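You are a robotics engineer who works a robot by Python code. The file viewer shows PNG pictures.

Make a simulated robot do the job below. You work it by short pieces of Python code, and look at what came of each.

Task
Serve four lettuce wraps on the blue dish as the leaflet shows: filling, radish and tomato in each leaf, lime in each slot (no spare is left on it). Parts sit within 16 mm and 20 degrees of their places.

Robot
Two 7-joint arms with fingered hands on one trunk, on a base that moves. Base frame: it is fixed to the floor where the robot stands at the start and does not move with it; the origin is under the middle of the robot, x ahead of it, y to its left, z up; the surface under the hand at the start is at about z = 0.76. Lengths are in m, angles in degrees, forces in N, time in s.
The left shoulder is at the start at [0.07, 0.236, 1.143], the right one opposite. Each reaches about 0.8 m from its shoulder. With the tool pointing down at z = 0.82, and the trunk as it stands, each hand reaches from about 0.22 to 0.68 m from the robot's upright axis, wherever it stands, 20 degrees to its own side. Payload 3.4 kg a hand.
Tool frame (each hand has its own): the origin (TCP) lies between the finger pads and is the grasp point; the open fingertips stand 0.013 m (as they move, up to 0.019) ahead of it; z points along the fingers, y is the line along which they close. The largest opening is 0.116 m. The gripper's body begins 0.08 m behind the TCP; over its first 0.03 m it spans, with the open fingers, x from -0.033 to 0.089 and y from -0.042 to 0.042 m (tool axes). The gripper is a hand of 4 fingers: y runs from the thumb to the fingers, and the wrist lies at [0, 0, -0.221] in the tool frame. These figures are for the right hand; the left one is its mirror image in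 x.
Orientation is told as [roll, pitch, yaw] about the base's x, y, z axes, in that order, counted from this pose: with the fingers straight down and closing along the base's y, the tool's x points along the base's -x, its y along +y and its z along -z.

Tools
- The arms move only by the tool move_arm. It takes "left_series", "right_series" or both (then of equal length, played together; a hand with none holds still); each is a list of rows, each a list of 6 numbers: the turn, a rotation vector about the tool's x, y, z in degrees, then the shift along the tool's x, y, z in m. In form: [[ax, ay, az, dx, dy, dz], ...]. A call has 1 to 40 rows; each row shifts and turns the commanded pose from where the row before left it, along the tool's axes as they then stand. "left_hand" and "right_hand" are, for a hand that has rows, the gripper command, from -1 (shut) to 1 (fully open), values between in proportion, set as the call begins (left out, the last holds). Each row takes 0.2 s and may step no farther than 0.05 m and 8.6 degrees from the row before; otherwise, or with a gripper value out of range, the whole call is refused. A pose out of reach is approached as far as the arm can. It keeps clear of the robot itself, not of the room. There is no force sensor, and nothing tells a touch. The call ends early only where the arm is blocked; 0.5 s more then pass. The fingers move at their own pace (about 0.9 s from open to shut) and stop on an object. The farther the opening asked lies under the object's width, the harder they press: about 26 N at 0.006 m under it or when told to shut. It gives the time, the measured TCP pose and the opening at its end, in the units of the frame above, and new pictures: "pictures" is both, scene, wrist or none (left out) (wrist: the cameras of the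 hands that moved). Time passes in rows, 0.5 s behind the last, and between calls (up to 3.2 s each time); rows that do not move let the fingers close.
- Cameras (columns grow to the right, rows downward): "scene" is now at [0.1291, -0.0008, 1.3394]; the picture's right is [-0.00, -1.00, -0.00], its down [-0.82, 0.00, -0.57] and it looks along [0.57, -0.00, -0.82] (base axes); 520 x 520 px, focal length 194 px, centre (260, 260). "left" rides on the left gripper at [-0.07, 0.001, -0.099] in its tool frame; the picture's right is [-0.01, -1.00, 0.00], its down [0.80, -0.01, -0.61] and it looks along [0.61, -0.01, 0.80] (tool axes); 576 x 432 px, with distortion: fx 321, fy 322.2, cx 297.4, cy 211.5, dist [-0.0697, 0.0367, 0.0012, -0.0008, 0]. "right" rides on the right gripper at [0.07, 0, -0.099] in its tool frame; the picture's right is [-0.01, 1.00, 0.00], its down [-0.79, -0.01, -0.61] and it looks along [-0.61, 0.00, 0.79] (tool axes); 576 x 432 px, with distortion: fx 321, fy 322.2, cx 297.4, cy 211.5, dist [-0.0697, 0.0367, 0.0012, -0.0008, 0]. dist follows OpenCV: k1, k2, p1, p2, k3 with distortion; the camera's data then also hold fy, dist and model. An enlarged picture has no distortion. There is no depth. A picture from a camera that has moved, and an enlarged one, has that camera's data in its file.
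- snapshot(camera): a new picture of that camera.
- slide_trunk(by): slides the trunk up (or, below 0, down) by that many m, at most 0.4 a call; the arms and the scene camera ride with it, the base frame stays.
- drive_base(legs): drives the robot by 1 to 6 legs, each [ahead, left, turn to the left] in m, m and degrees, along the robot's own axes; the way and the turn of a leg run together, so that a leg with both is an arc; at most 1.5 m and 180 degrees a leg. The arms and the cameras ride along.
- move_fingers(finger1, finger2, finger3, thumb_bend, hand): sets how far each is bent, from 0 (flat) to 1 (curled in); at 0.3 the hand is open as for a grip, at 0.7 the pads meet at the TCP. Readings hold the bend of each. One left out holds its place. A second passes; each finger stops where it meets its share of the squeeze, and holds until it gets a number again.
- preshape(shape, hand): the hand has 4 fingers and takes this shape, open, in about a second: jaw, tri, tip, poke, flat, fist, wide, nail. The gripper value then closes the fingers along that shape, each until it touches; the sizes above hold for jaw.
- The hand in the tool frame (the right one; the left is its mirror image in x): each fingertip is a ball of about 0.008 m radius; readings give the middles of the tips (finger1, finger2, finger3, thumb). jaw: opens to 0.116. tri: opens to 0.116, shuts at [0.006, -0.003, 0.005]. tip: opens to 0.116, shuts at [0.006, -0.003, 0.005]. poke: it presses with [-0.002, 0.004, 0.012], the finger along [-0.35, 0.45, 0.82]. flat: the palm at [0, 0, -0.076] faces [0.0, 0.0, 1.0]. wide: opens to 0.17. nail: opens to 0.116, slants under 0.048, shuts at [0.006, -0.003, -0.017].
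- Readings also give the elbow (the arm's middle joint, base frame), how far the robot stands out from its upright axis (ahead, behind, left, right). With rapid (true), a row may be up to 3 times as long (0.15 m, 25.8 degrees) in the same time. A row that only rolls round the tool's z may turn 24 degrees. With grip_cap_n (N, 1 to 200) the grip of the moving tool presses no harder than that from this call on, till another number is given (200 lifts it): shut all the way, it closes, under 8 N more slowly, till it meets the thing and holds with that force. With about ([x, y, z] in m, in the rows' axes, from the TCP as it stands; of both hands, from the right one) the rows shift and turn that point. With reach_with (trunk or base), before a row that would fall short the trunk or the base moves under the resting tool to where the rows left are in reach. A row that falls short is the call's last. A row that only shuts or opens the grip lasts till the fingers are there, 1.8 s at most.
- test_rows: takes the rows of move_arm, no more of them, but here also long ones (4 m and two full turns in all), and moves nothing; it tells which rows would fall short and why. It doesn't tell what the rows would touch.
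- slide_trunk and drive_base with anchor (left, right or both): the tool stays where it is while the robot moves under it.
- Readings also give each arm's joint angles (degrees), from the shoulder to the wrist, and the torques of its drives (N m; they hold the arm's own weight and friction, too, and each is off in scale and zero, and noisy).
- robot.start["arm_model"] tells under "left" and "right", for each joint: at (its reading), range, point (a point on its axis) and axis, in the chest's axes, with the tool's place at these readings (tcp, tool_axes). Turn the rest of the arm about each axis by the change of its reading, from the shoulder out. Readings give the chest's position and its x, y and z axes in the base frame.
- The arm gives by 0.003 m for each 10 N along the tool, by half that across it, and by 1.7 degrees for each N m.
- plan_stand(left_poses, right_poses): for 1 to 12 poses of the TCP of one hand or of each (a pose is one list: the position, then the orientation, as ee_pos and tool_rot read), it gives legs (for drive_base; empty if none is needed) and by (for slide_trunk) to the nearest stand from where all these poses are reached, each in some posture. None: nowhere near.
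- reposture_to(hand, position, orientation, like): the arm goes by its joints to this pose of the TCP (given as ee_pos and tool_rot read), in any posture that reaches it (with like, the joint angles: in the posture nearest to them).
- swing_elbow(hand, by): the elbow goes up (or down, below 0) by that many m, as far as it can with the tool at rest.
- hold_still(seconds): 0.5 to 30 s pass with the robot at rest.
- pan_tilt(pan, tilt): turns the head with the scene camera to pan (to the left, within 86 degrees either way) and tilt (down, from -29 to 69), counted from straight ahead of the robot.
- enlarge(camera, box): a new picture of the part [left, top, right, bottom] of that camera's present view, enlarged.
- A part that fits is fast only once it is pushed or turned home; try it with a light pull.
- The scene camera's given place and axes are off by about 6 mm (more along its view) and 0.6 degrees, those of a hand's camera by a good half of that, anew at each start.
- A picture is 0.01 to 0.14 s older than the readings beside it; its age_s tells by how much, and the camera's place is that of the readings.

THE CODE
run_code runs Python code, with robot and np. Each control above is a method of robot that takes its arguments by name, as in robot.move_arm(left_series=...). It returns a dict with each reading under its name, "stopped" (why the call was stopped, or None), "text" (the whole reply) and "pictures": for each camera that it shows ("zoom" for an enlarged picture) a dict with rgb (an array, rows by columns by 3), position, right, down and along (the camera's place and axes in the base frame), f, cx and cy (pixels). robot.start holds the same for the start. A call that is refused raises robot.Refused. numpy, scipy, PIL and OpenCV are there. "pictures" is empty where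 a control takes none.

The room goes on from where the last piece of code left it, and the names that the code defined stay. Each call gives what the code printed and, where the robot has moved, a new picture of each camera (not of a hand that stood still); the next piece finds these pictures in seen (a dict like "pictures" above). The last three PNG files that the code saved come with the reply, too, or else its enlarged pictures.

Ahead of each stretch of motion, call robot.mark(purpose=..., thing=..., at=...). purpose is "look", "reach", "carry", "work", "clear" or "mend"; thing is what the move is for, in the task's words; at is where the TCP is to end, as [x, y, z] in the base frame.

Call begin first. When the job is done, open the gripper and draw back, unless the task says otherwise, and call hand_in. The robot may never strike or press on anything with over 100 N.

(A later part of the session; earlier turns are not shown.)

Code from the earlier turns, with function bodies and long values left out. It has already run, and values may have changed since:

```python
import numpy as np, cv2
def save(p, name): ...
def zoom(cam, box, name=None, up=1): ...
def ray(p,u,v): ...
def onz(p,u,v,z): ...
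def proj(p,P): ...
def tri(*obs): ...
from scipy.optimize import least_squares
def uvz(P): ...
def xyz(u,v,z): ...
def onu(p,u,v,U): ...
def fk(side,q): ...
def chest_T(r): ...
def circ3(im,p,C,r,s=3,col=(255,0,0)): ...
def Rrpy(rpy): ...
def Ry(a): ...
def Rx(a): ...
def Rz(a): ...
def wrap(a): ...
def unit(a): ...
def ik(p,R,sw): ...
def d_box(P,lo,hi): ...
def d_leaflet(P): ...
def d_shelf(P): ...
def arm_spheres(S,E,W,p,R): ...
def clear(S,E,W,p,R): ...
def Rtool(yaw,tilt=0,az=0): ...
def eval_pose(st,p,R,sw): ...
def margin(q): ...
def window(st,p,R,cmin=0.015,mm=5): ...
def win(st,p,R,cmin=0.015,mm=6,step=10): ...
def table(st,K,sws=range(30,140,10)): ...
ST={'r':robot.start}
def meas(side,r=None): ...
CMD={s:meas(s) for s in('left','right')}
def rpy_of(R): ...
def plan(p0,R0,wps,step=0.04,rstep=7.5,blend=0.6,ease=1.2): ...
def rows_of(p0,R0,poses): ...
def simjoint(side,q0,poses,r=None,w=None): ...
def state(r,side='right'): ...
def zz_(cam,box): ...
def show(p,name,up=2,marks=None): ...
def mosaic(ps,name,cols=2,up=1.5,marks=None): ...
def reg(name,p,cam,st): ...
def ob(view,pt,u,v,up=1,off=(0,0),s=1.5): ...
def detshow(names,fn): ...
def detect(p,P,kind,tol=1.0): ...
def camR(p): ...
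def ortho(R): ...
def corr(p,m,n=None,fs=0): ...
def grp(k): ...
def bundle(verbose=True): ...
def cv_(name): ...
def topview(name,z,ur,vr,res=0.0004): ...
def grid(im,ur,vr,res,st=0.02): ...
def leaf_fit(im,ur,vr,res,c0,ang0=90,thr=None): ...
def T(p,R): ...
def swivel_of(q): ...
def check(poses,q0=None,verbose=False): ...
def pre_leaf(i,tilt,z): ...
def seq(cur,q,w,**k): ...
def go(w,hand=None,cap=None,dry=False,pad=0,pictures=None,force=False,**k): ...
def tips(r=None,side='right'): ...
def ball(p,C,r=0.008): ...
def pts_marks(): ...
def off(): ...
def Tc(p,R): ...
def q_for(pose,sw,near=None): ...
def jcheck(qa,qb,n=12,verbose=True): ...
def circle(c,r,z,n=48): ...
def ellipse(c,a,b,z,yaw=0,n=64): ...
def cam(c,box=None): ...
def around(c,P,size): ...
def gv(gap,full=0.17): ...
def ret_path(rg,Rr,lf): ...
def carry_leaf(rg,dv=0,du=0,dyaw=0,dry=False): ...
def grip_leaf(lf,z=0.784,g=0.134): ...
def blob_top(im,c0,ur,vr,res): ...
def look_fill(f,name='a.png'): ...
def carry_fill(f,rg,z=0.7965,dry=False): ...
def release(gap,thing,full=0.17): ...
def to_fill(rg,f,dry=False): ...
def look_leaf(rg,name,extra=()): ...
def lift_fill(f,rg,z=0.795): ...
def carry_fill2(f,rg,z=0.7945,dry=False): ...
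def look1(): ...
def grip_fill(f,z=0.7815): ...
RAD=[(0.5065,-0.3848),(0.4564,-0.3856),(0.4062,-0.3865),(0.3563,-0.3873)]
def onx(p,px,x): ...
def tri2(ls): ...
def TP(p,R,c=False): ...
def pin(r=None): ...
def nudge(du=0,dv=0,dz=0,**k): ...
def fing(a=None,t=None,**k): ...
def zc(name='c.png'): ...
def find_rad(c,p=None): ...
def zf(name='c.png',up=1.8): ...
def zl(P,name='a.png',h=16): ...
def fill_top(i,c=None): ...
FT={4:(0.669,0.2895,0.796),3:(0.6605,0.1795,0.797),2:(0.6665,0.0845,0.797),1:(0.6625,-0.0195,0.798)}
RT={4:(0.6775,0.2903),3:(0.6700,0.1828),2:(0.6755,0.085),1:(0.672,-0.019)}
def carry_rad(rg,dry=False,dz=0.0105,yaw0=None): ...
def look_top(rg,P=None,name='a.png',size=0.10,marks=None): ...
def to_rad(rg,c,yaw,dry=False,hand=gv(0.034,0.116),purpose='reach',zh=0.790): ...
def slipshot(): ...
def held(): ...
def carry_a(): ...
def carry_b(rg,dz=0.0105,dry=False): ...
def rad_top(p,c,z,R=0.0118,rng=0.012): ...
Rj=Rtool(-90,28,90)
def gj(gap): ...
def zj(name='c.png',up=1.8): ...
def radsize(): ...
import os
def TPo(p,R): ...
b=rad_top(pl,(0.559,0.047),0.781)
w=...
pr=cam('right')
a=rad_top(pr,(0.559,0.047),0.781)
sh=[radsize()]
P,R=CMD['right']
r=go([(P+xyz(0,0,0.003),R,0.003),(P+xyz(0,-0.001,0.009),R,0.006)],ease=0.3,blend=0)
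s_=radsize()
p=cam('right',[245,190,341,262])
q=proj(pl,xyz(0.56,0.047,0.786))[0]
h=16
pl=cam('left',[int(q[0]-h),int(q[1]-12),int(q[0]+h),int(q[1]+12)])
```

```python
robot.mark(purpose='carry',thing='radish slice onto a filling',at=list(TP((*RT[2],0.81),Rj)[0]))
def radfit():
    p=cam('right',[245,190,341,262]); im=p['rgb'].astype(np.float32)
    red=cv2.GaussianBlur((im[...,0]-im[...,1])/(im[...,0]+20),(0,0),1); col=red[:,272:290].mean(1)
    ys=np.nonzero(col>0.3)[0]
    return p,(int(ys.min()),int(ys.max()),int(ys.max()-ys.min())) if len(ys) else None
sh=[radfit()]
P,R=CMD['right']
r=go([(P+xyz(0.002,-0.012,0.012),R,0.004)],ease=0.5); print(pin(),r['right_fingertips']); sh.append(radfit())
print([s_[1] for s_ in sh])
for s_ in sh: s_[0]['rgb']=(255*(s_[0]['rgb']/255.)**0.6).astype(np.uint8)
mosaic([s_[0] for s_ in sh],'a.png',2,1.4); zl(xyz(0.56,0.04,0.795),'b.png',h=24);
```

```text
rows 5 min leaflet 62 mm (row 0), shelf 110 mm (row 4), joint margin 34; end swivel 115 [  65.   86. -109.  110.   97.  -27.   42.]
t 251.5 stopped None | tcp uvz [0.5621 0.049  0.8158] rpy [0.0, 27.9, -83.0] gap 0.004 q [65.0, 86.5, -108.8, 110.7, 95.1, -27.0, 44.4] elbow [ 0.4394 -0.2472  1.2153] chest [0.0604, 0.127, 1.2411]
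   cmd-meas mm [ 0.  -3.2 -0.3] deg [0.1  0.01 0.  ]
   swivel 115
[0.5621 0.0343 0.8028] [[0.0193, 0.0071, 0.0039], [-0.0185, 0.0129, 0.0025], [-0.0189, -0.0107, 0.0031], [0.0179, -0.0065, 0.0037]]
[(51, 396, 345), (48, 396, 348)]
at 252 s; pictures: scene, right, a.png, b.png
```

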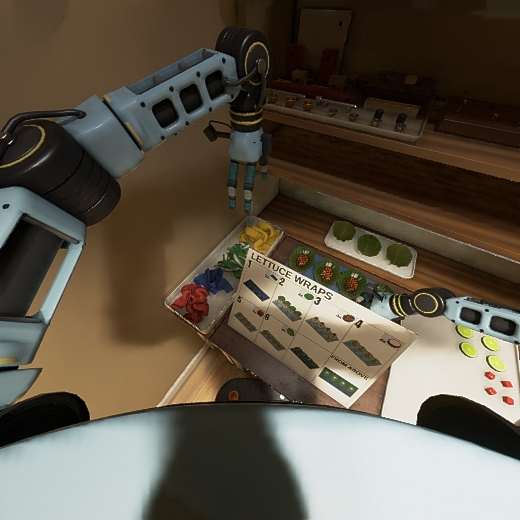

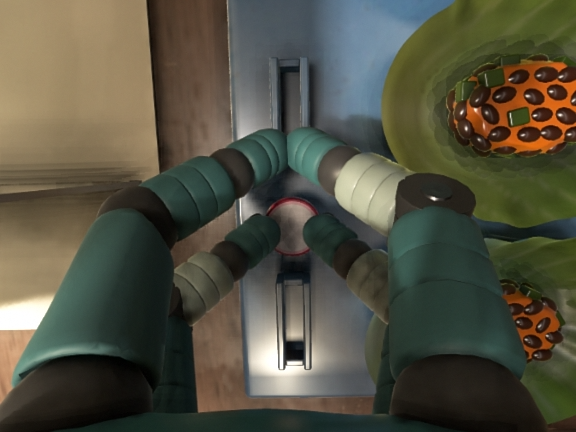

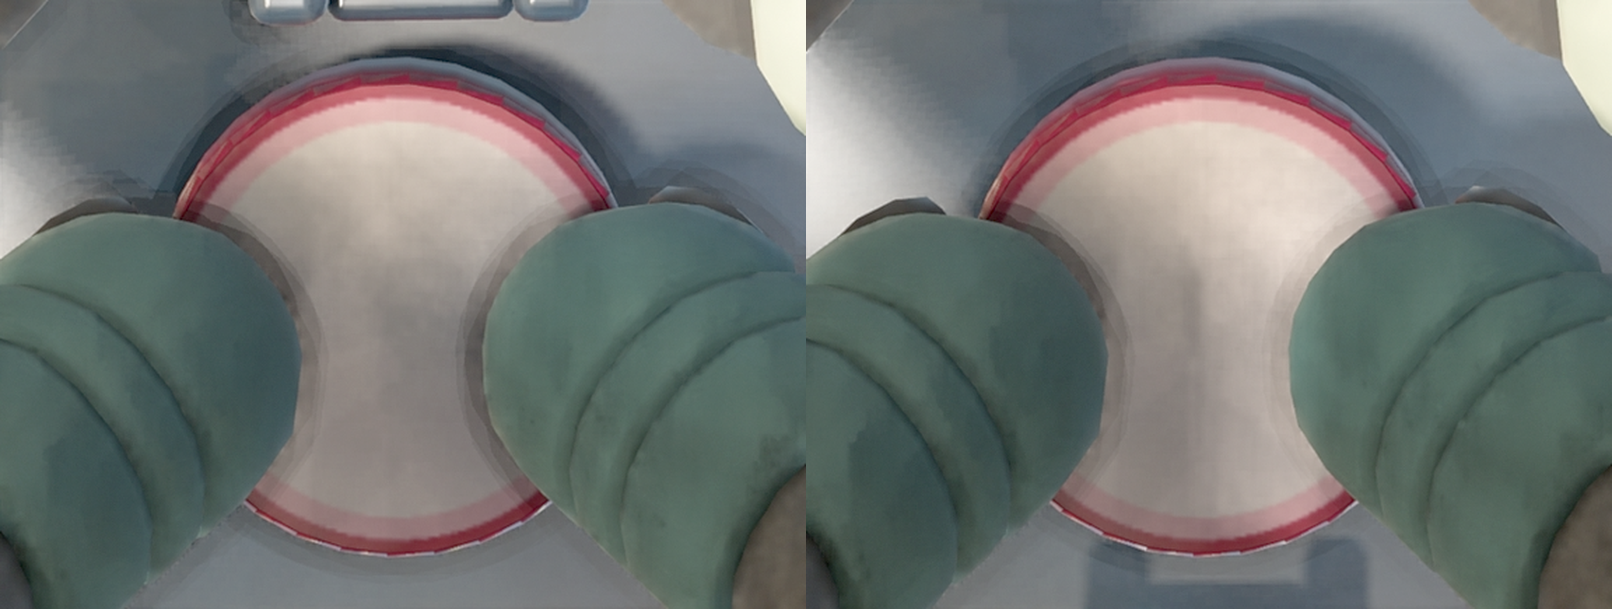

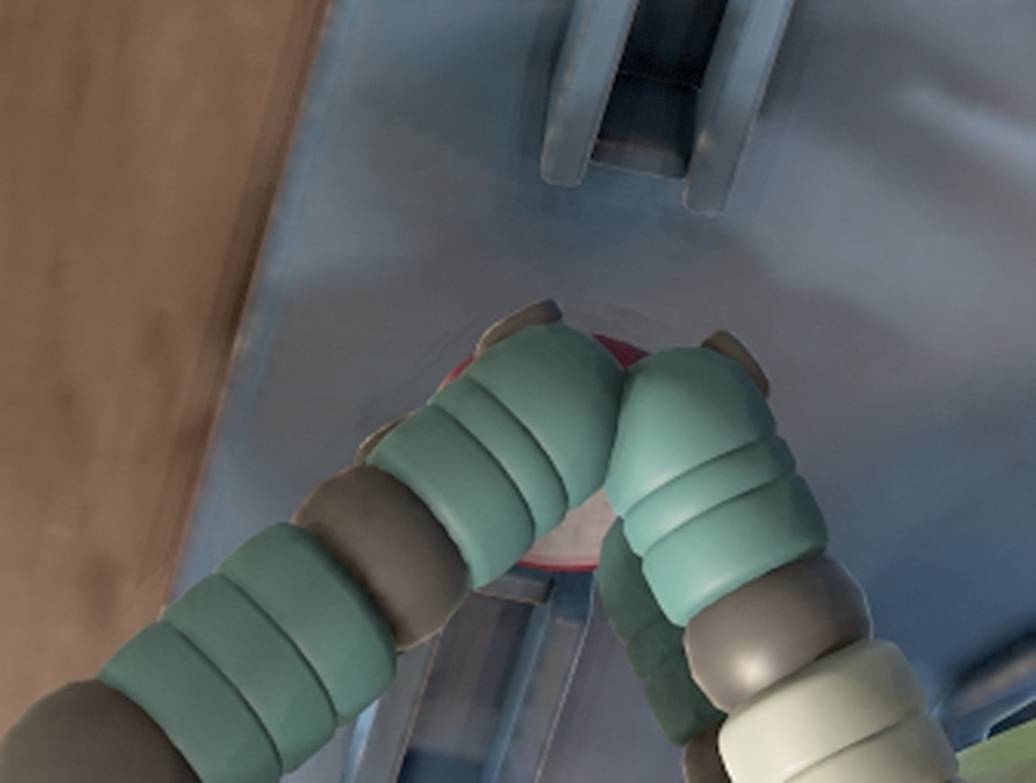

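```python
def rad_over(rg,dz=0.0135,dry=False,du=-0.001,dv=-0.002):
    p=pin(); u,v=RT[rg]; z=FT[rg][2]+dz; w=[]
    if p[1]<-0.2: w+=[(*TP((p[0]+0.006,p[1]+0.02,0.812),Rj),0.02),TP((0.58,-0.14,0.826),Rj)]
    else: w+=[(*TP((p[0]+0.004,p[1]+0.004,0.822),Rj),0.015)]
    if v-0.07>max(p[1],-0.1): w+=[TP((0.625,v-0.07,0.829),Rj)]
    w+=[(*TP((u-0.004,v-0.007,0.826),Rj),0.03),(*TP((u+du,v+dv,z),Rj),0.01)]
    robot.mark(purpose='carry',thing='radish slice onto a filling',at=list(TP((u,v,z),Rj)[0]))
    return go(w,blend=0.45,dry=dry,ease=1.5)
r=rad_over(4)
print(pin(),r['right_fingertips']); s_=radfit(); print(s_[1])
look_top(4); p=cam('right'); show(p,'c.png',2,[ellipse(RT[4],0.0127,0.0127,FT[4][2]+0.0073)])
```

```text
rows 13 min leaflet 68 mm (row 0), shelf 11 mm (row 10), joint margin 33; end swivel 97 [ 68.  34. -96.  59. 103. -42.  49.]
t 254.6 stopped None | tcp uvz [0.678  0.3057 0.8204] rpy [-0.1, 27.9, -83.1] gap 0.004 q [69.2, 34.4, -97.2, 60.9, 102.6, -41.7, 50.4] elbow [ 0.5218 -0.0287  1.1504] chest [0.0611, 0.1296, 1.2374]
   cmd-meas mm [-1.5 -2.8  2.1] deg [ 0.11 -0.08  0.05]
   swivel 97
[0.678  0.2911 0.8074] [[0.0193, 0.0071, 0.0039], [-0.0185, 0.0129, 0.0025], [-0.0189, -0.0107, 0.0031], [0.0179, -0.0065, 0.0037]]
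(0, 434, 434)
at 255 s; pictures: scene, right, a.png, c.png
```

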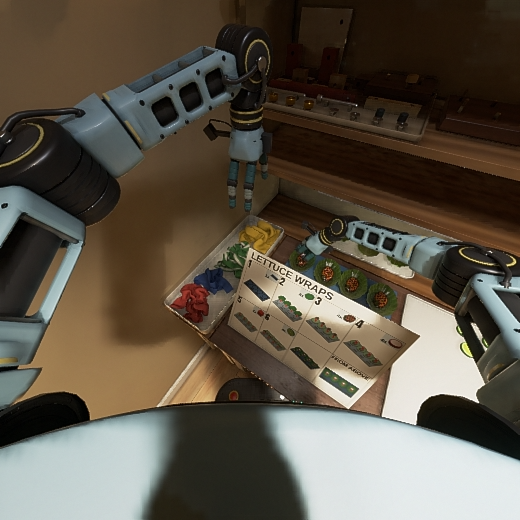

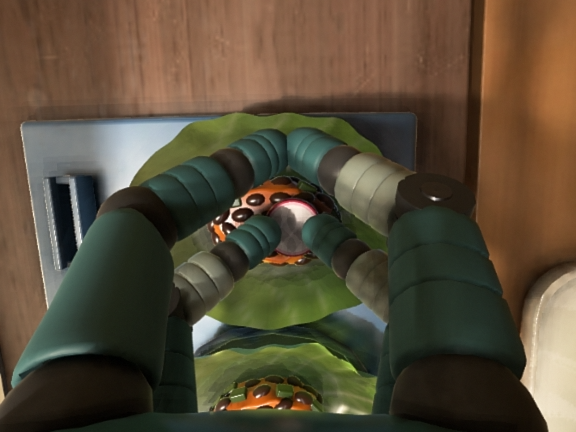

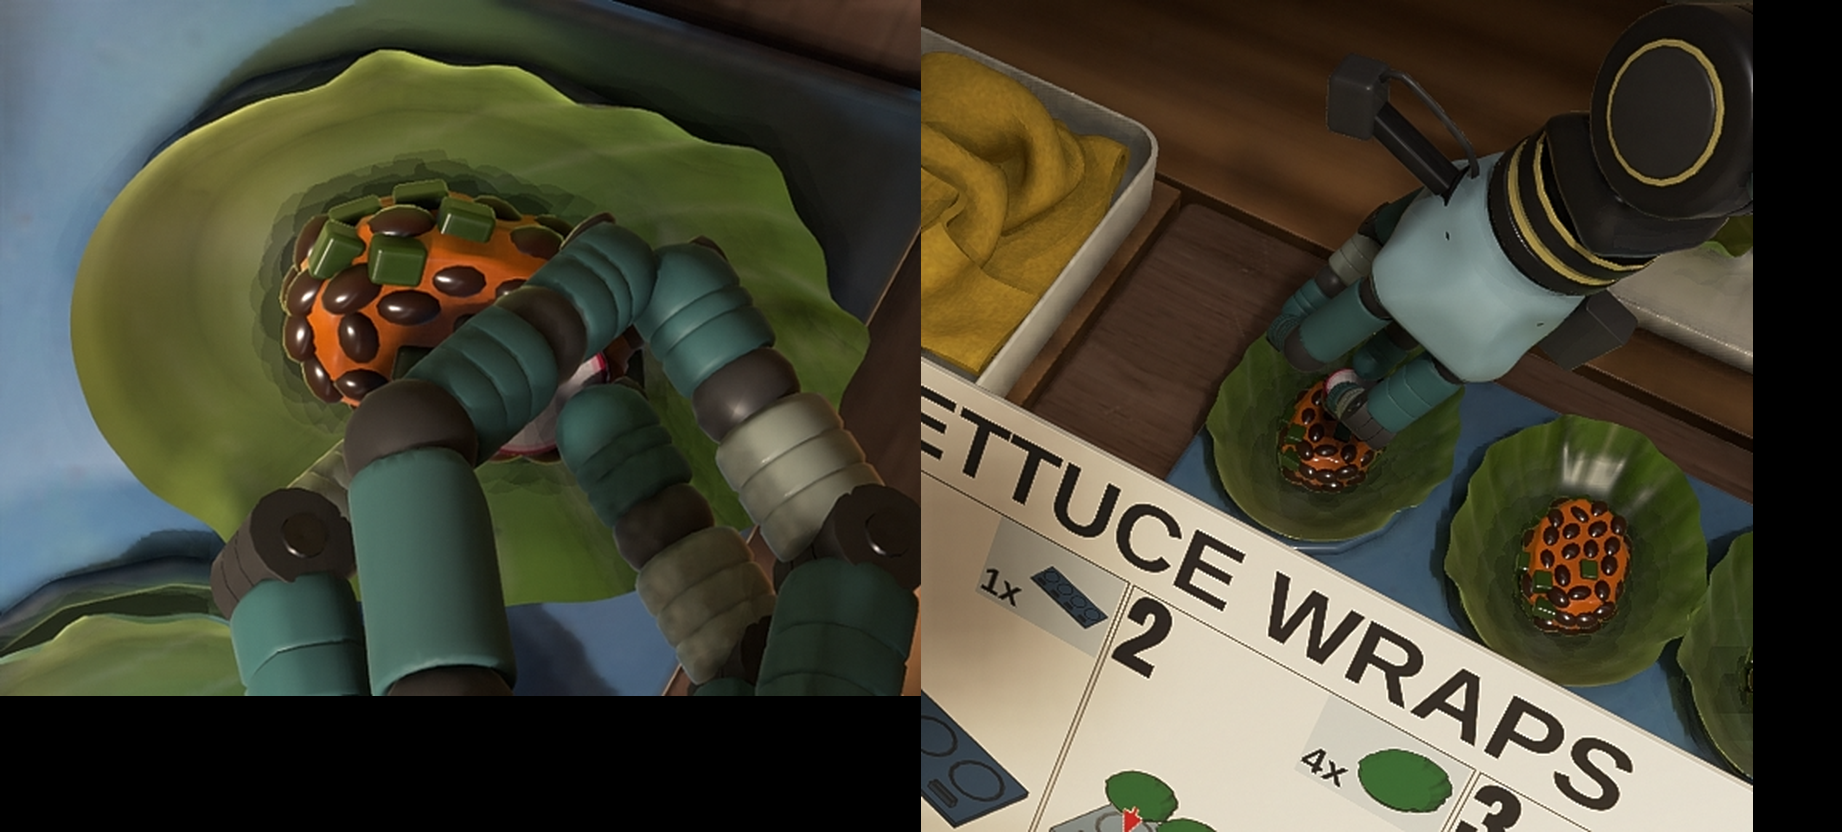

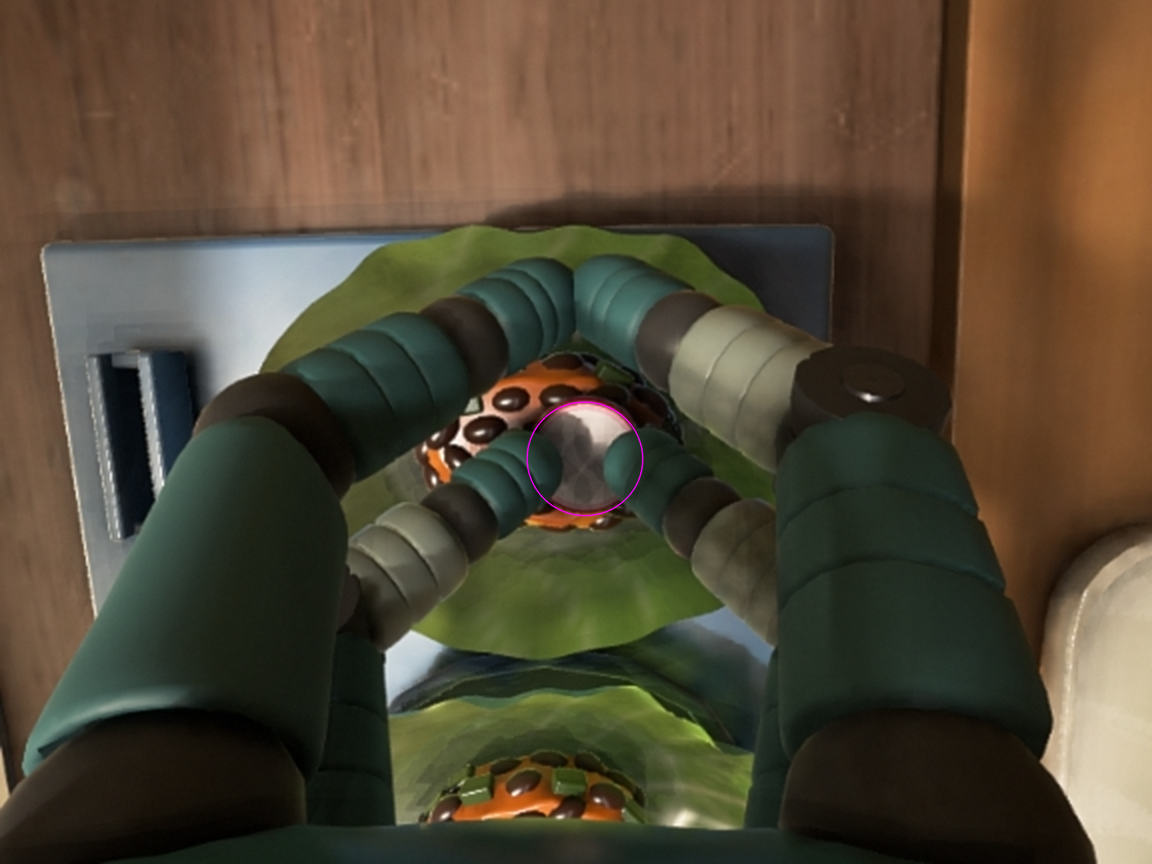

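```python
r=nudge(0,0,-0.001)
r=release(0.029,'radish slice',0.116)
print(pin(),r['right_fingertips'])
look_top(4); zj();
```

```text
rows 1 min leaflet 89 mm (row 0), shelf 18 mm (row 0), joint margin 50; end swivel 97 [ 69.  35. -97.  60. 103. -42.  49.]
t 255.9 stopped None | tcp uvz [0.6757 0.3056 0.8205] rpy [0.1, 27.8, -83.1] gap 0.004 q [69.2, 34.5, -97.3, 61.1, 102.4, -41.5, 50.5] elbow [ 0.5199 -0.0302  1.1488] chest [0.0608, 0.1295, 1.2374]
   cmd-meas mm [ 0.8 -2.7  1. ] deg [0.19 0.11 0.15]
   swivel 97
rows 1 min leaflet 88 mm (row 0), shelf 18 mm (row 0), joint margin 50; end swivel 97 [ 69.  34. -97.  60. 103. -42.  49.]
t 257.6 stopped None | tcp uvz [0.6766 0.3043 0.8198] rpy [0.0, 27.9, -83.1] gap 0.0266 q [69.1, 34.5, -97.3, 61.2, 102.4, -41.4, 50.6] elbow [ 0.5199 -0.0302  1.1488] chest [0.0611, 0.1296, 1.2374]
   cmd-meas mm [-0.1 -1.4  1.7] deg [0.1  0.01 0.1 ]
   swivel 97
[0.6766 0.2897 0.8068] [[0.0193, 0.0216, 0.0051], [-0.0193, 0.0232, 0.0045], [-0.0191, -0.0225, 0.0058], [0.018, -0.021, 0.0058]]
at 258 s; pictures: scene, right, a.png, c.png
```

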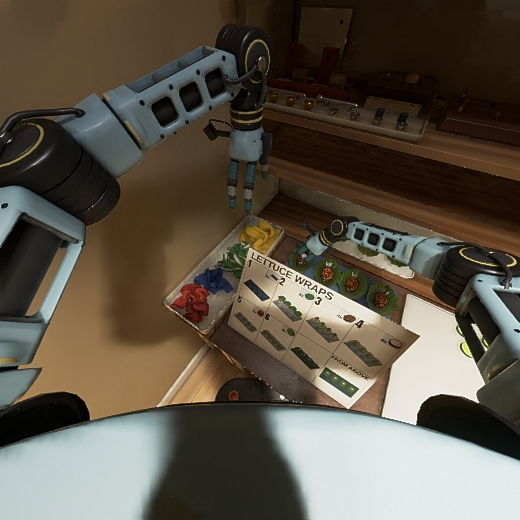

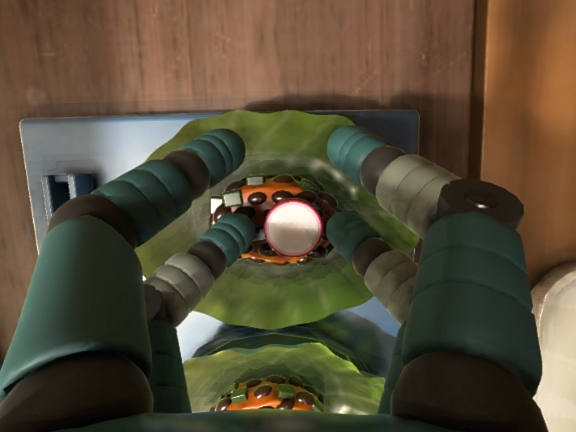

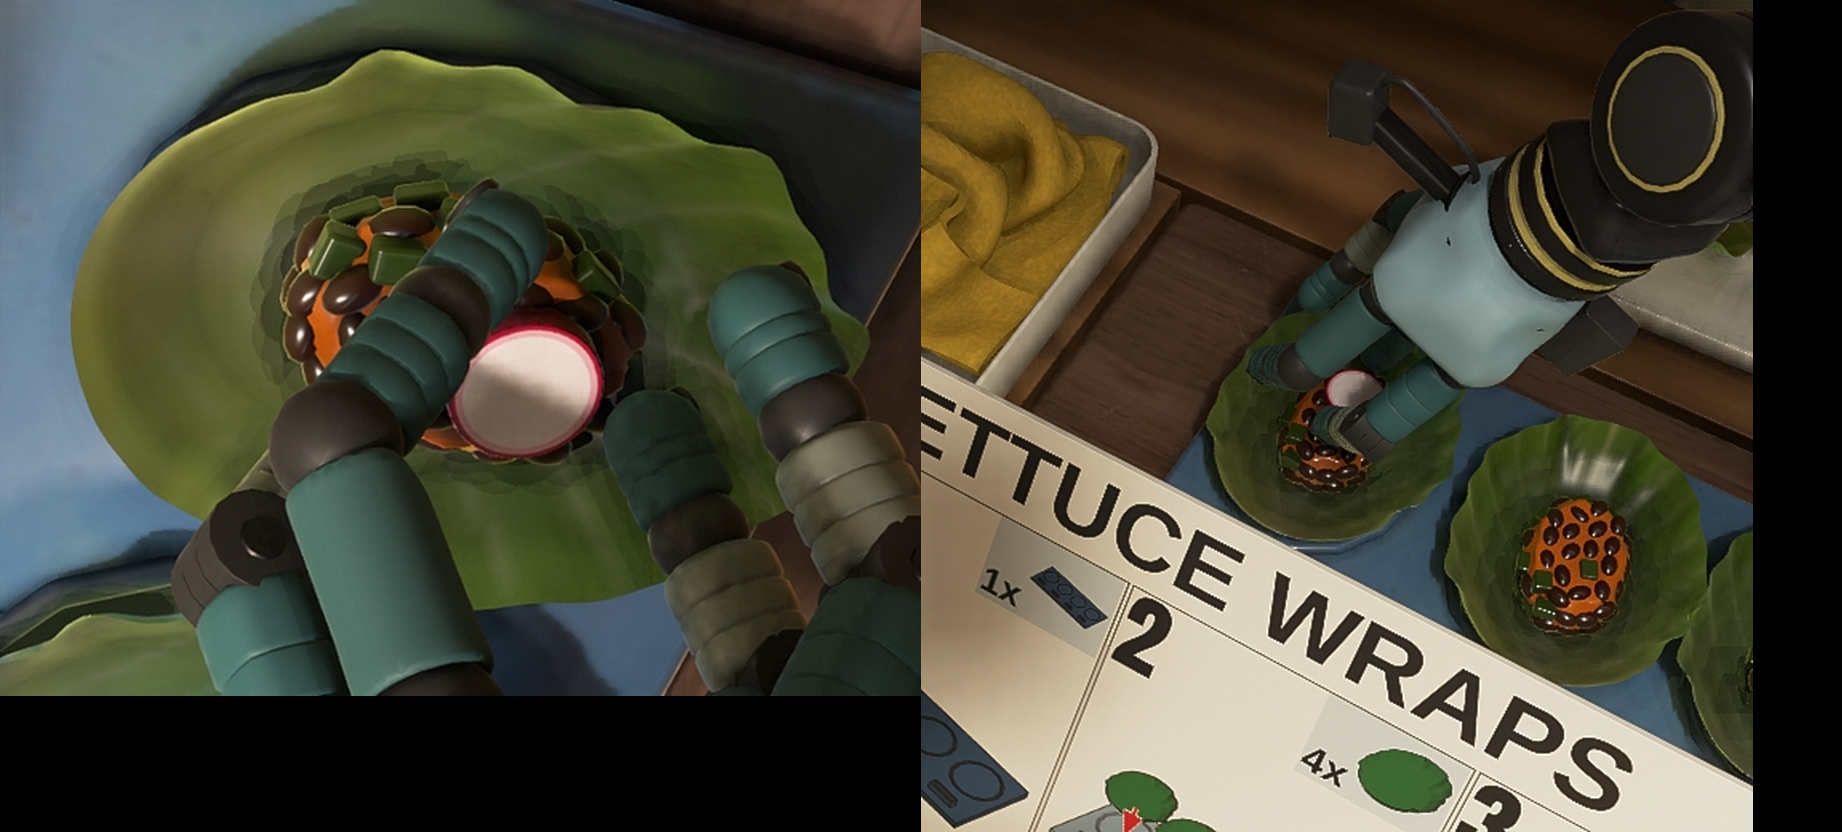

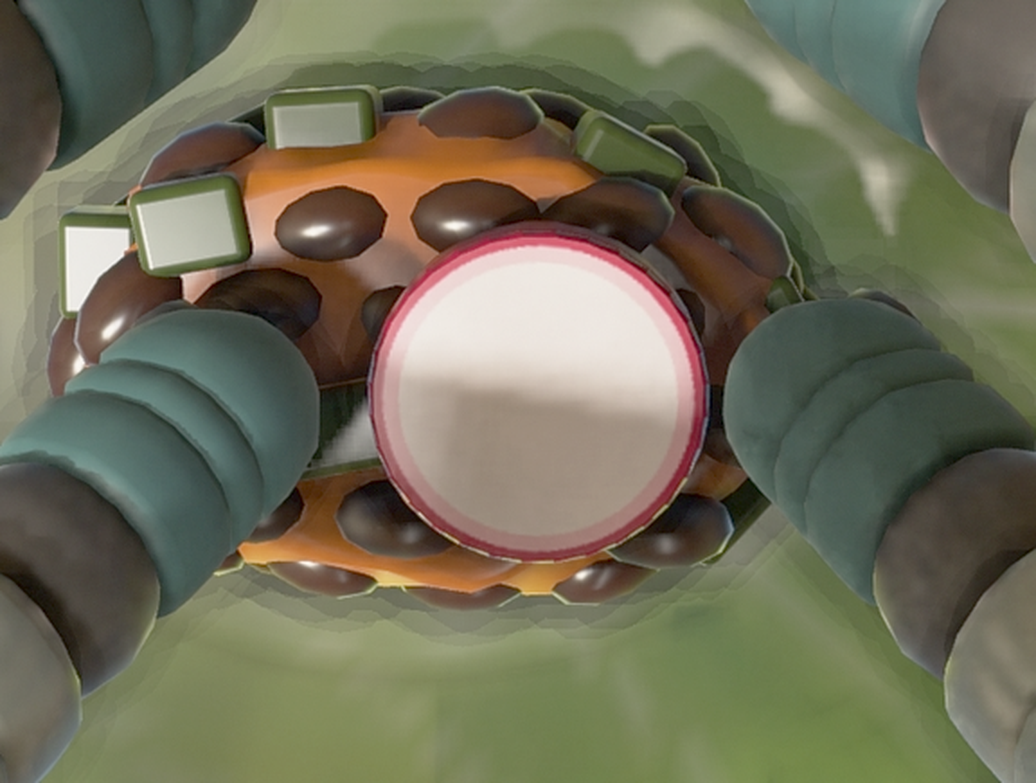

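```python
def to_rad(rg,c,dry=False,zh=0.789):
    p=pin()
    w=[(*TP((p[0]-0.0005,p[1]-0.001,0.823),Rj),0.014)]
    if rg>1: w+=[TP((0.63,p[1]-0.06,0.831),Rj)]
    w+=[TP((0.58,-0.14,0.830),Rj),TP((c[0]+0.008,c[1]+0.025,0.812),Rj),(*TP((*c,zh),Rj),0.02)]
    robot.mark(purpose='reach',thing='radish slice',at=list(TP((*c,0.778),Rj)[0]))
    return go(w,blend=0.45,dry=dry,step=0.045)
RAD[1]=(0.4568,-0.3856); RAD[2]=(0.4066,-0.3865); RAD[3]=(0.3567,-0.3873)
for c in RAD[1:]: to_rad(4,c,dry=True,zh=0.776)
```

```text
rows 20 min leaflet 92 mm (row 0), shelf 14 mm (row 1), joint margin -8; end swivel 141 [ 101.  117. -155.   54.  149.  -66.  -56.]
NOT MOVED: every row is in reach
rows 21 min leaflet 92 mm (row 0), shelf 14 mm (row 1), joint margin -2; end swivel 139 [  95.  125. -149.   62.  143.  -64.  -57.]
NOT MOVED: every row is in reach
rows 22 min leaflet 92 mm (row 0), shelf 14 mm (row 1), joint margin 0; end swivel 139 [  92.  133. -147.   67.  140.  -63.  -60.]
NOT MOVED: every row is in reach
at 258 s; pictures: scene
```

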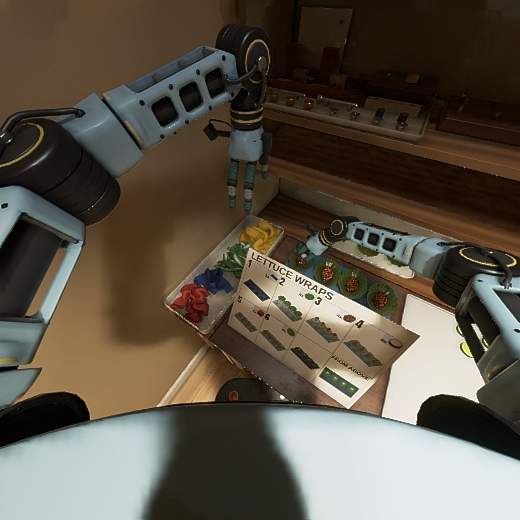

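```python
print([j['range'] for j in robot.start['arm_model']['right']['joints']] if 'joints' in robot.start['arm_model']['right'] else robot.start['arm_model']['right'].keys())
def RJ(yaw,t=28): return Rtool(yaw,t,yaw+180)
def to_rad(rg,c,yaw,dry=False,zh=0.789,test=True):
    p=pin(); Rp=RJ(yaw)
    w=[(*TP((p[0]-0.0005,p[1]-0.001,0.823),Rj),0.014)]
    if rg>1: w+=[TP((0.63,p[1]-0.06,0.831),Rj)]
    w+=[TP((0.58,-0.14,0.830),RJ(-90+(yaw+90)*0.3)),TP((c[0]+0.008,c[1]+0.025,0.812),Rp),(*TP((*c,zh),Rp),0.02)]
    if not test: return check(plan(*CMD['right'],w,blend=0.45,step=0.045))
    robot.mark(purpose='reach',thing='radish slice',at=list(TP((*c,0.778),Rp)[0]))
    return go(w,blend=0.45,dry=dry,step=0.045)
for c in RAD[1:]:
    for yaw in (-110,-130,-150,-170): print(c,yaw,end=' '); to_rad(4,c,yaw,zh=0.776,test=False)
```

```text
dict_keys(['at', 'range', 'point', 'axis', 'slides', 'tcp', 'tool_axes'])
(0.4568, -0.3856) -110 rows 20 min leaflet 92 mm (row 0), shelf 14 mm (row 1), joint margin -0; end swivel 133 [  98.  125. -147.   62.  146.  -58.  -39.]
(0.4568, -0.3856) -130 rows 20 min leaflet 92 mm (row 0), shelf 14 mm (row 1), joint margin 5; end swivel 128 [  96.  133. -142.   71.  143.  -48.  -21.]
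(0.4568, -0.3856) -150 rows 21 min leaflet 90 mm (row 6), shelf 13 mm (row 1), joint margin 7; end swivel 126 [  94.  139. -139.   80.  139.  -36.   -1.]
(0.4568, -0.3856) -170 rows 22 min leaflet 87 mm (row 6), shelf 14 mm (row 1), joint margin 6; end swivel 128 [  90.  141. -140.   89.  133.  -21.   23.]
(0.4066, -0.3865) -110 rows 21 min leaflet 92 mm (row 0), shelf 14 mm (row 1), joint margin 3; end swivel 133 [  95.  133. -144.   67.  143.  -58.  -41.]
(0.4066, -0.3865) -130 rows 21 min leaflet 92 mm (row 0), shelf 14 mm (row 1), joint margin 5; end swivel 129 [  94.  141. -140.   75.  141.  -49.  -24.]
(0.4066, -0.3865) -150 rows 21 min leaflet 90 mm (row 6), shelf 14 mm (row 1), joint margin -1; end swivel 126 [  93.  147. -139.   83.  138.  -37.   -6.]
(0.4066, -0.3865) -170 rows 22 min leaflet 87 mm (row 6), shelf 14 mm (row 1), joint margin -3; end swivel 127 [  90.  150. -139.   91.  132.  -23.   17.]
(0.3567, -0.3873) -110 rows 22 min leaflet 92 mm (row 0), shelf 14 mm (row 1), joint margin 4; end swivel 134 [  93.  140. -143.   71.  140.  -58.  -45.]
(0.3567, -0.3873) -130 rows 22 min leaflet 92 mm (row 0), shelf 14 mm (row 1), joint margin -2; end swivel 130 [  93.  148. -140.   77.  139.  -50.  -29.]
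(0.3567, -0.3873) -150 rows 22 min leaflet 90 mm (row 6), shelf 14 mm (row 1), joint margin -9; end swivel 127 [  92.  155. -139.   84.  137.  -40.  -11.]
(0.3567, -0.3873) -170 rows 22 min leaflet 87 mm (row 6), shelf 14 mm (row 1), joint margin -12; end swivel 126 [  91.  159. -139.   92.  131.  -27.   10.]
at 258 s; pictures: none, as the robot has not moved
```

```python
yw=-125; Rp=RJ(yw)
r=to_rad(4,RAD[1],yw)
print(pin(),r['right_fingertips'])
pr=cam('right'); a=rad_top(pr,RAD[1],0.7753); print(a)
zj(); look_top(4,name='a.png');
```

```text
rows 20 min leaflet 92 mm (row 0), shelf 14 mm (row 1), joint margin 7; end swivel 130 [  93.  132. -140.   71.  144.  -51.  -25.]
t 262.2 stopped None | tcp uvz [ 0.4655 -0.3713  0.8023] rpy [-0.2, 27.8, -118.3] gap 0.0263 q [96.0, 134.0, -138.5, 71.6, 138.4, -51.6, -21.3] elbow [ 0.2313 -0.312   1.1988] chest [0.06, 0.1268, 1.2404]
   cmd-meas mm [-0.3 -2.3 -0.3] deg [ 0.09 -0.25  0.21]
   swivel 125
[ 0.457  -0.3833  0.7894] [[0.0193, 0.0216, 0.0051], [-0.0193, 0.0232, 0.0045], [-0.0191, -0.0225, 0.0058], [0.018, -0.021, 0.0058]]
[ 0.4564 -0.3862]
at 262 s; pictures: scene, right, c.png, a.png
```

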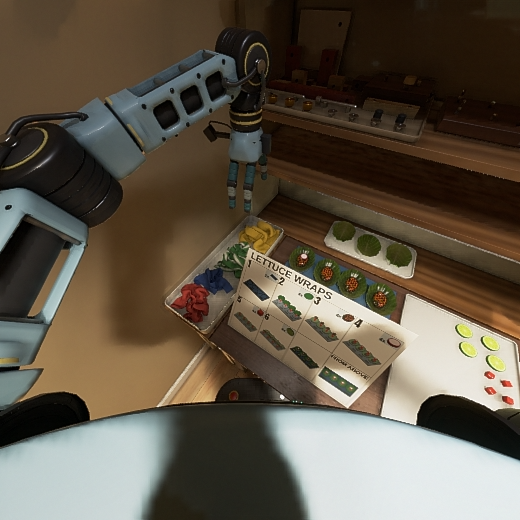

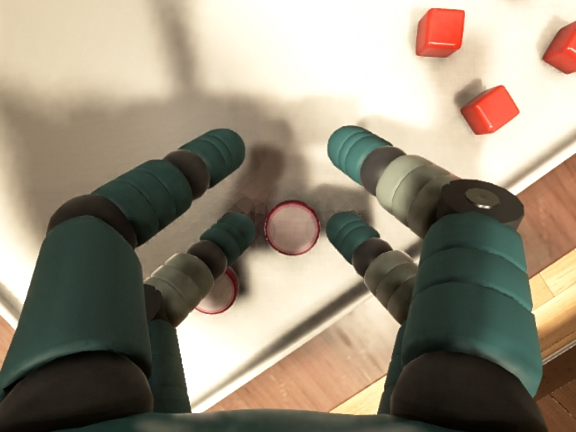

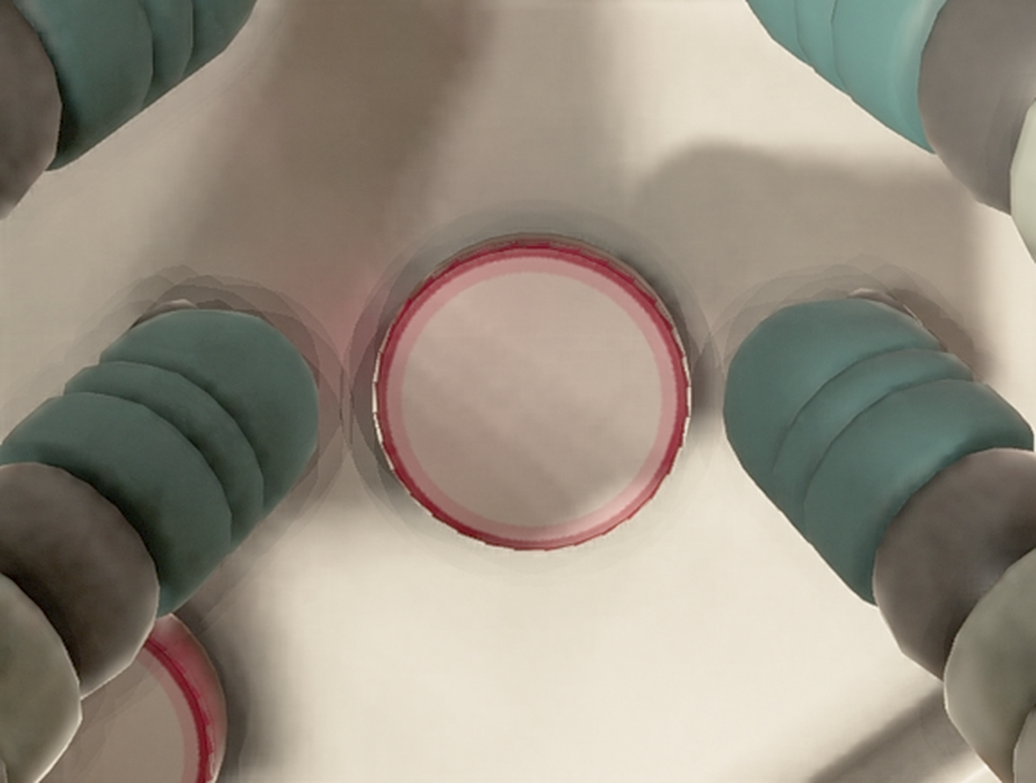

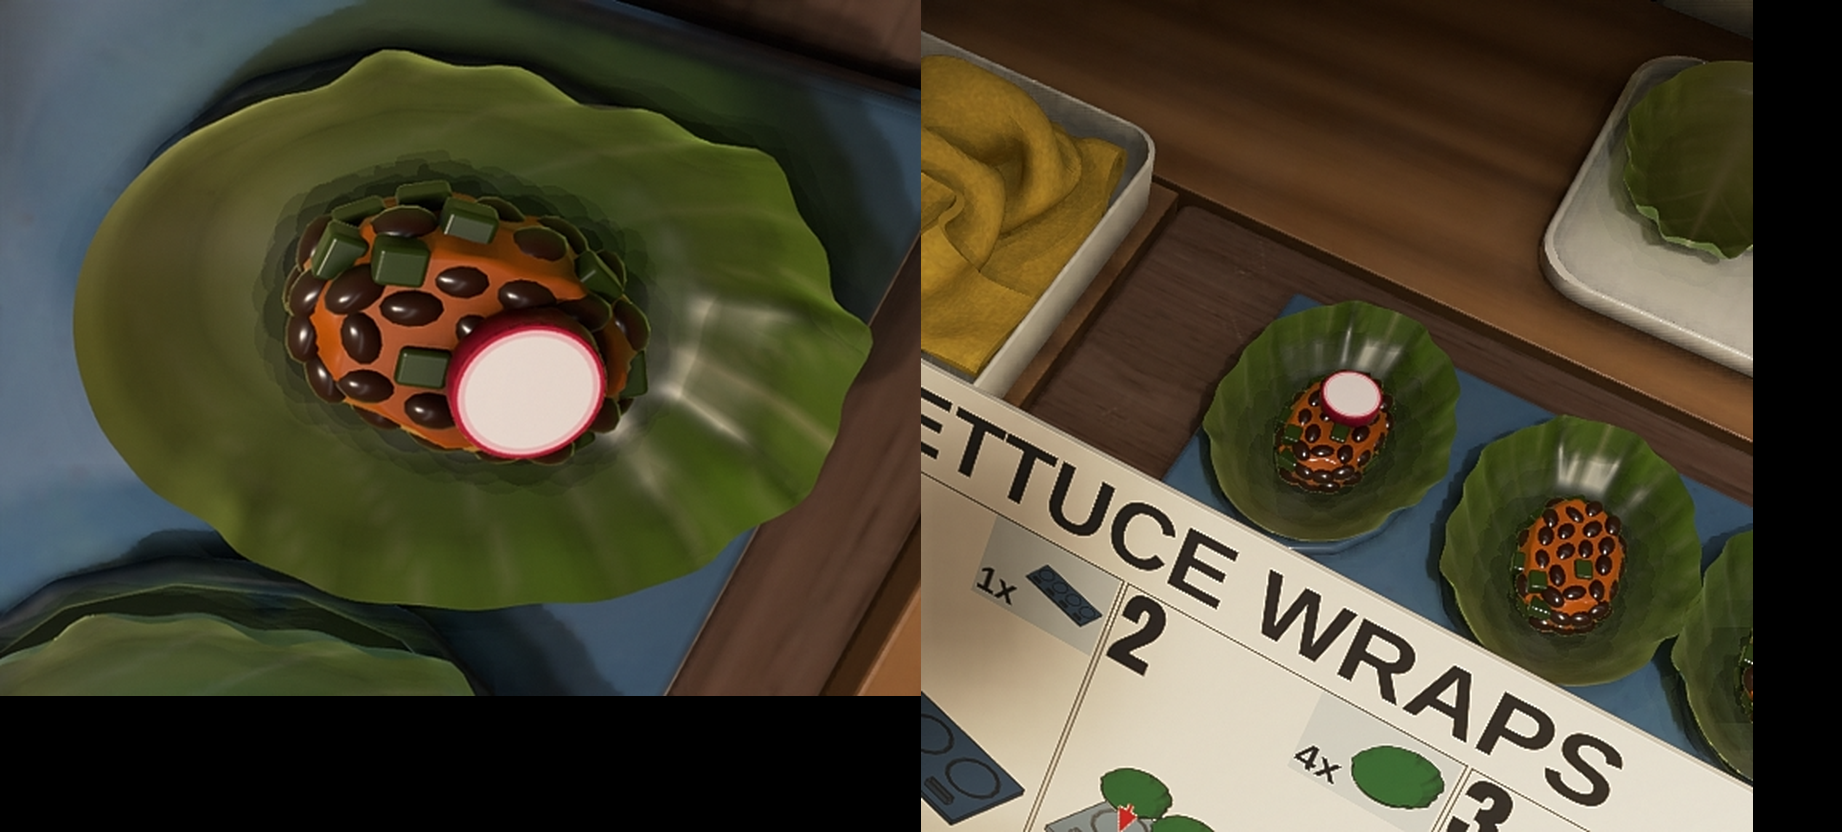

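```python
from scipy.ndimage import map_coordinates
def ring_fit(c0=None):
    p=cam('right',[200,160,380,295]); im=cv2.GaussianBlur(p['rgb'].astype(np.float32),(0,0),0.8)
    red=(im[...,0]-im[...,1])/(im[...,0]+20)
    if c0 is None:
        best=None
        for R_ in (78,84,90):
            n=100; yy,xx=np.mgrid[-n:n+1,-n:n+1]; rr=np.hypot(xx,yy); k=np.exp(-((rr-R_)/3.)**2).astype(np.float32); k/=k.sum()
            m=cv2.filter2D(red,-1,k)[150:290,230:350]; i,j=np.unravel_index(m.argmax(),m.shape)
            if best is None or m.max()>best[0]: best=(m.max(),j+230,i+150)
        c0=best[1:]
    c=np.array(c0,float)
    for it in range(3):
        pts=[]
        for a in np.linspace(0,2*np.pi,72,endpoint=False):
            s=np.arange(68,102,0.25); x=c[0]+s*np.cos(a); y=c[1]+s*np.sin(a); v=map_coordinates(red,[y,x],order=1)
            k=v.argmax()
            if v[k]<0.3 or k<8: continue
            thr=(v[k]+v[max(0,k-24):k].min())/2; j=k
            while j>0 and v[j]>thr: j-=1
            pts.append((x[j],y[j]))
        pts=np.array(pts)
        f=least_squares(lambda q:np.hypot((pts[:,0]-q[0]),(pts[:,1]-q[1])/q[3])-q[2],[*c,82,0.98],loss='soft_l1',f_scale=0.5); c=f.x[:2]
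    return p,f.x,len(pts)
p,x,n=ring_fit(); print(x*np.array([1.8,1.8,3.6,1]),n,p['f'],p['cx'],p['cy'])
```

```text
[531.2062 397.2554 290.1228   0.9825] 72 1018.2 311.6 166.4
at 262 s; pictures: 804_zoom.png
```

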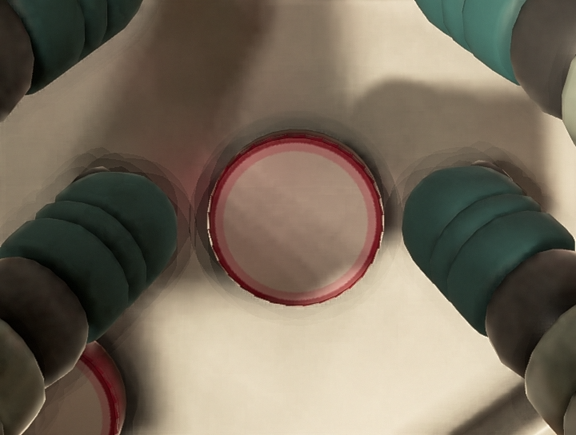

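```python
def rad_err(target=(523,395,310.1)):
    p,x,n=ring_fit()
    def X(cx,cy,d): z=0.0231*p['f']/d; return np.array([(cx-p['cx'])/p['f']*z,(cy-p['cy'])/p['f']*z,z])
    e=X(x[0],x[1],2*x[2])-X(target[0]/1.8,target[1]/1.8,target[2]/1.8)
    e=e[0]*p['right']+e[1]*p['down']+e[2]*p['along']
    print('ring',np.round(x*np.array([1.8,1.8,3.6,1]),2),n,'move uvz mm',np.round(uvz(e)*1e3,1)); return e
e=rad_err(); P,R=CMD['right']
r=go([(P+e,R,0.005)],hand=gj(0.033),cap=200,ease=0.7)
print(pin(),r['right_fingertips'],r['right_joint torques']); e=rad_err(); zj();
```

```text
ring [531.24 397.29 290.23   0.98] 72 move uvz mm [-1.  -2.  -9.1]
rows 3 min leaflet 241 mm (row 2), shelf 245 mm (row 0), joint margin 7; end swivel 125 [  99.  133. -140.   69.  138.  -52.  -23.]
t 263.2 stopped None | tcp uvz [ 0.4627 -0.3717  0.7916] rpy [-0.1, 27.8, -118.3] gap 0.0301 q [98.2, 134.1, -140.3, 70.0, 138.0, -51.5, -22.3] elbow [ 0.2265 -0.3123  1.193 ] chest [0.0601, 0.1269, 1.2404]
   cmd-meas mm [ 1.5 -4.   1.3] deg [ 0.13 -0.17  0.25]
   swivel 125
[ 0.4542 -0.3836  0.7787] [[0.0193, 0.024, 0.0059], [-0.0188, 0.0244, 0.0053], [-0.0194, -0.0249, 0.0047], [0.0174, -0.0236, 0.0046]] [-3.22, -2.16, 3.34, -0.88, 0.37, -0.09, -0.09]
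ring [556.47 391.71 310.94   0.98] 72 move uvz mm [ 2.2 -1.2  0.3]
at 263 s; pictures: scene, right, c.png
```

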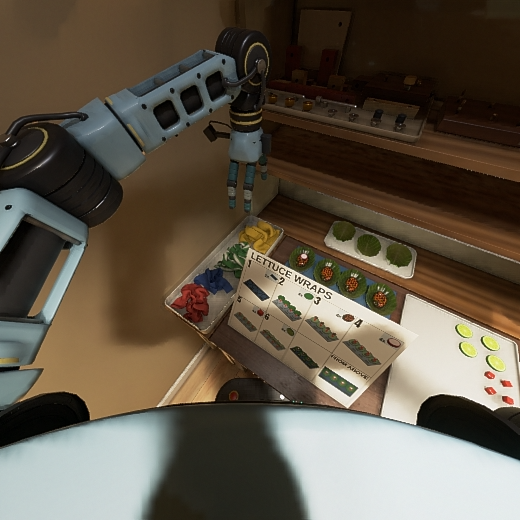

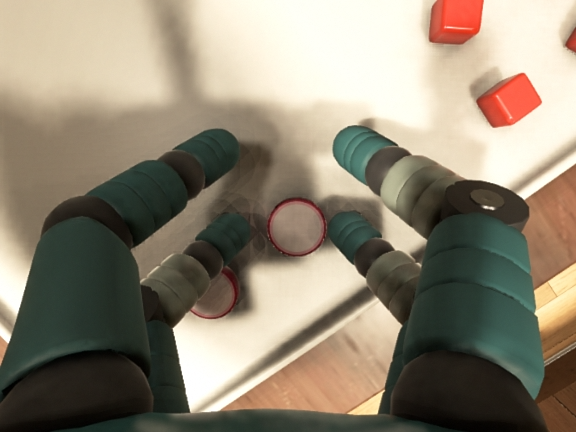

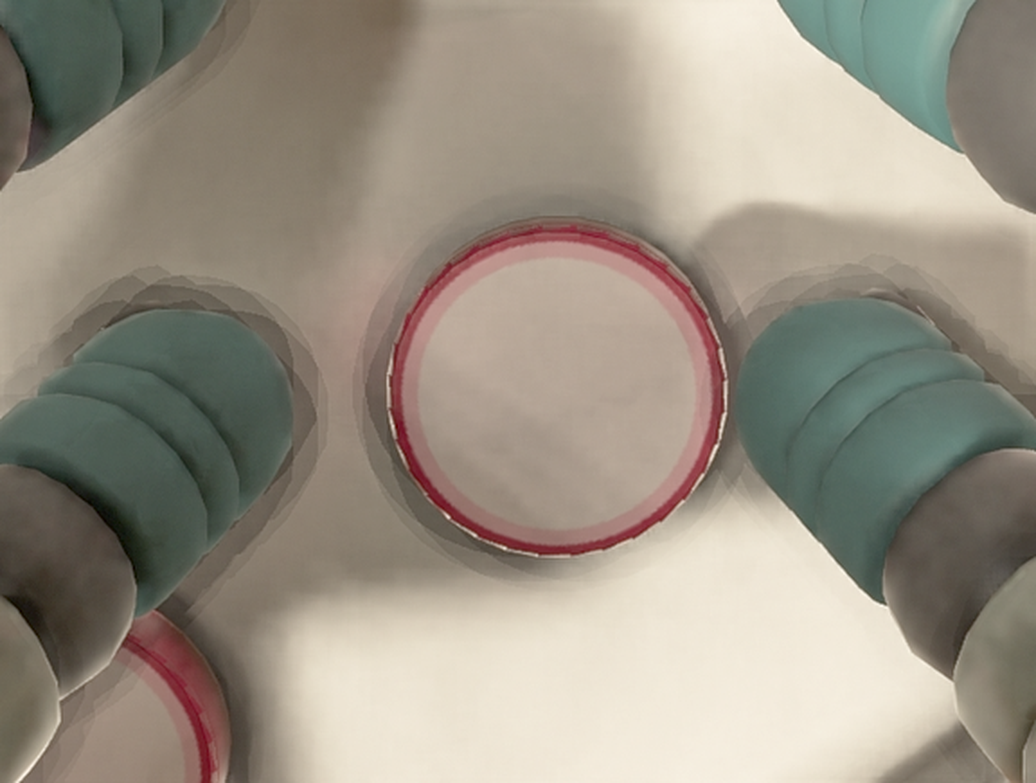

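```python
def yy(): t=np.array(ST['r']['right_fingertips']); return t[1,1],t[2,1],t[1,2],t[2,2]
def nail_grip(e):
    P,R=CMD['right']
    r=go([(P+e,R)],hand=-1,cap=4,pad=3,ease=0.01); print(pin(),yy()); sh=[radsize()]
    r=nudge(0,0,-0.0022,pad=1); print(pin(),yy(),r['right_joint torques']); sh.append(radsize())
    return sh
def nail_lift(sh):
    P,R=CMD['right']
    r=go([(P+xyz(0,0,0.003),R,0.003),(P+xyz(0,0,0.010),R,0.006)],ease=0.3,blend=0); print(pin(),yy()); sh.append(radsize())
    print([s_[1] for s_ in sh])
def shots(sh,name='a.png'):
    ps=[dict(s_[0],rgb=(255*(s_[0]['rgb']/255.)**0.6).astype(np.uint8)) for s_ in sh]; mosaic(ps,name,2,1.4)
sh=nail_grip(e)
if yy()[0]-yy()[1]<0.029:
    robot.mark(purpose='carry',thing='radish slice onto a filling',at=list(TP((*RT[3],0.808),Rj)[0])); nail_lift(sh)
shots(sh)
```

```text
rows 4 min leaflet 240 mm (row 1), shelf 248 mm (row 0), joint margin 7; end swivel 124 [  99.  133. -140.   68.  138.  -53.  -23.]
t 264.6 stopped None | tcp uvz [ 0.464  -0.3737  0.7934] rpy [-0.2, 27.7, -118.3] gap 0.0026 q [98.7, 133.7, -140.4, 69.2, 138.1, -51.9, -22.4] elbow [ 0.2304 -0.3101  1.191 ] chest [0.06, 0.127, 1.2404]
   cmd-meas mm [ 2.4 -3.1 -0.2] deg [ 0.18 -0.3   0.21]
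   swivel 124
[ 0.4555 -0.3857  0.7805] (np.float64(0.0163), np.float64(-0.0183), np.float64(0.0054), np.float64(0.0046))
rows 2 min leaflet 241 mm (row 1), shelf 249 mm (row 0), joint margin 6; end swivel 124 [ 100.  133. -141.   67.  138.  -53.  -23.]
t 265.4 stopped None | tcp uvz [ 0.464  -0.3736  0.7939] rpy [-0.1, 27.6, -118.3] gap 0.002 q [98.7, 133.6, -140.5, 69.1, 138.0, -51.9, -22.3] elbow [ 0.231  -0.3086  1.1894] chest [0.0596, 0.1281, 1.2398]
   cmd-meas mm [ 2.4 -3.2 -2.9] deg [ 0.31 -0.27  0.25]
   swivel 125
[ 0.4555 -0.3856  0.781 ] (np.float64(0.012), np.float64(-0.0116), np.float64(0.0047), np.float64(0.0036)) [-2.83, -2.6, 2.01, -0.87, -0.09, 0.0, -0.07]
rows 3 min leaflet 240 mm (row 0), shelf 243 mm (row 2), joint margin 6; end swivel 124 [  97.  133. -139.   69.  138.  -53.  -22.]
t 266.4 stopped None | tcp uvz [ 0.4625 -0.3738  0.8001] rpy [-0.2, 27.7, -118.3] gap 0.0019 q [96.5, 134.3, -138.5, 70.9, 137.9, -52.2, -21.6] elbow [ 0.2279 -0.3097  1.1981] chest [0.0594, 0.1278, 1.2413]
   cmd-meas mm [ 3.9 -3.1  0.9] deg [ 0.18 -0.3   0.21]
   swivel 125
[ 0.454  -0.3857  0.7872] (np.float64(0.012), np.float64(-0.0116), np.float64(0.0047), np.float64(0.0036))
[(125, 309, 184), (125, 309, 184), (125, 308, 183)]
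at 266 s; pictures: scene, right, a.png
```

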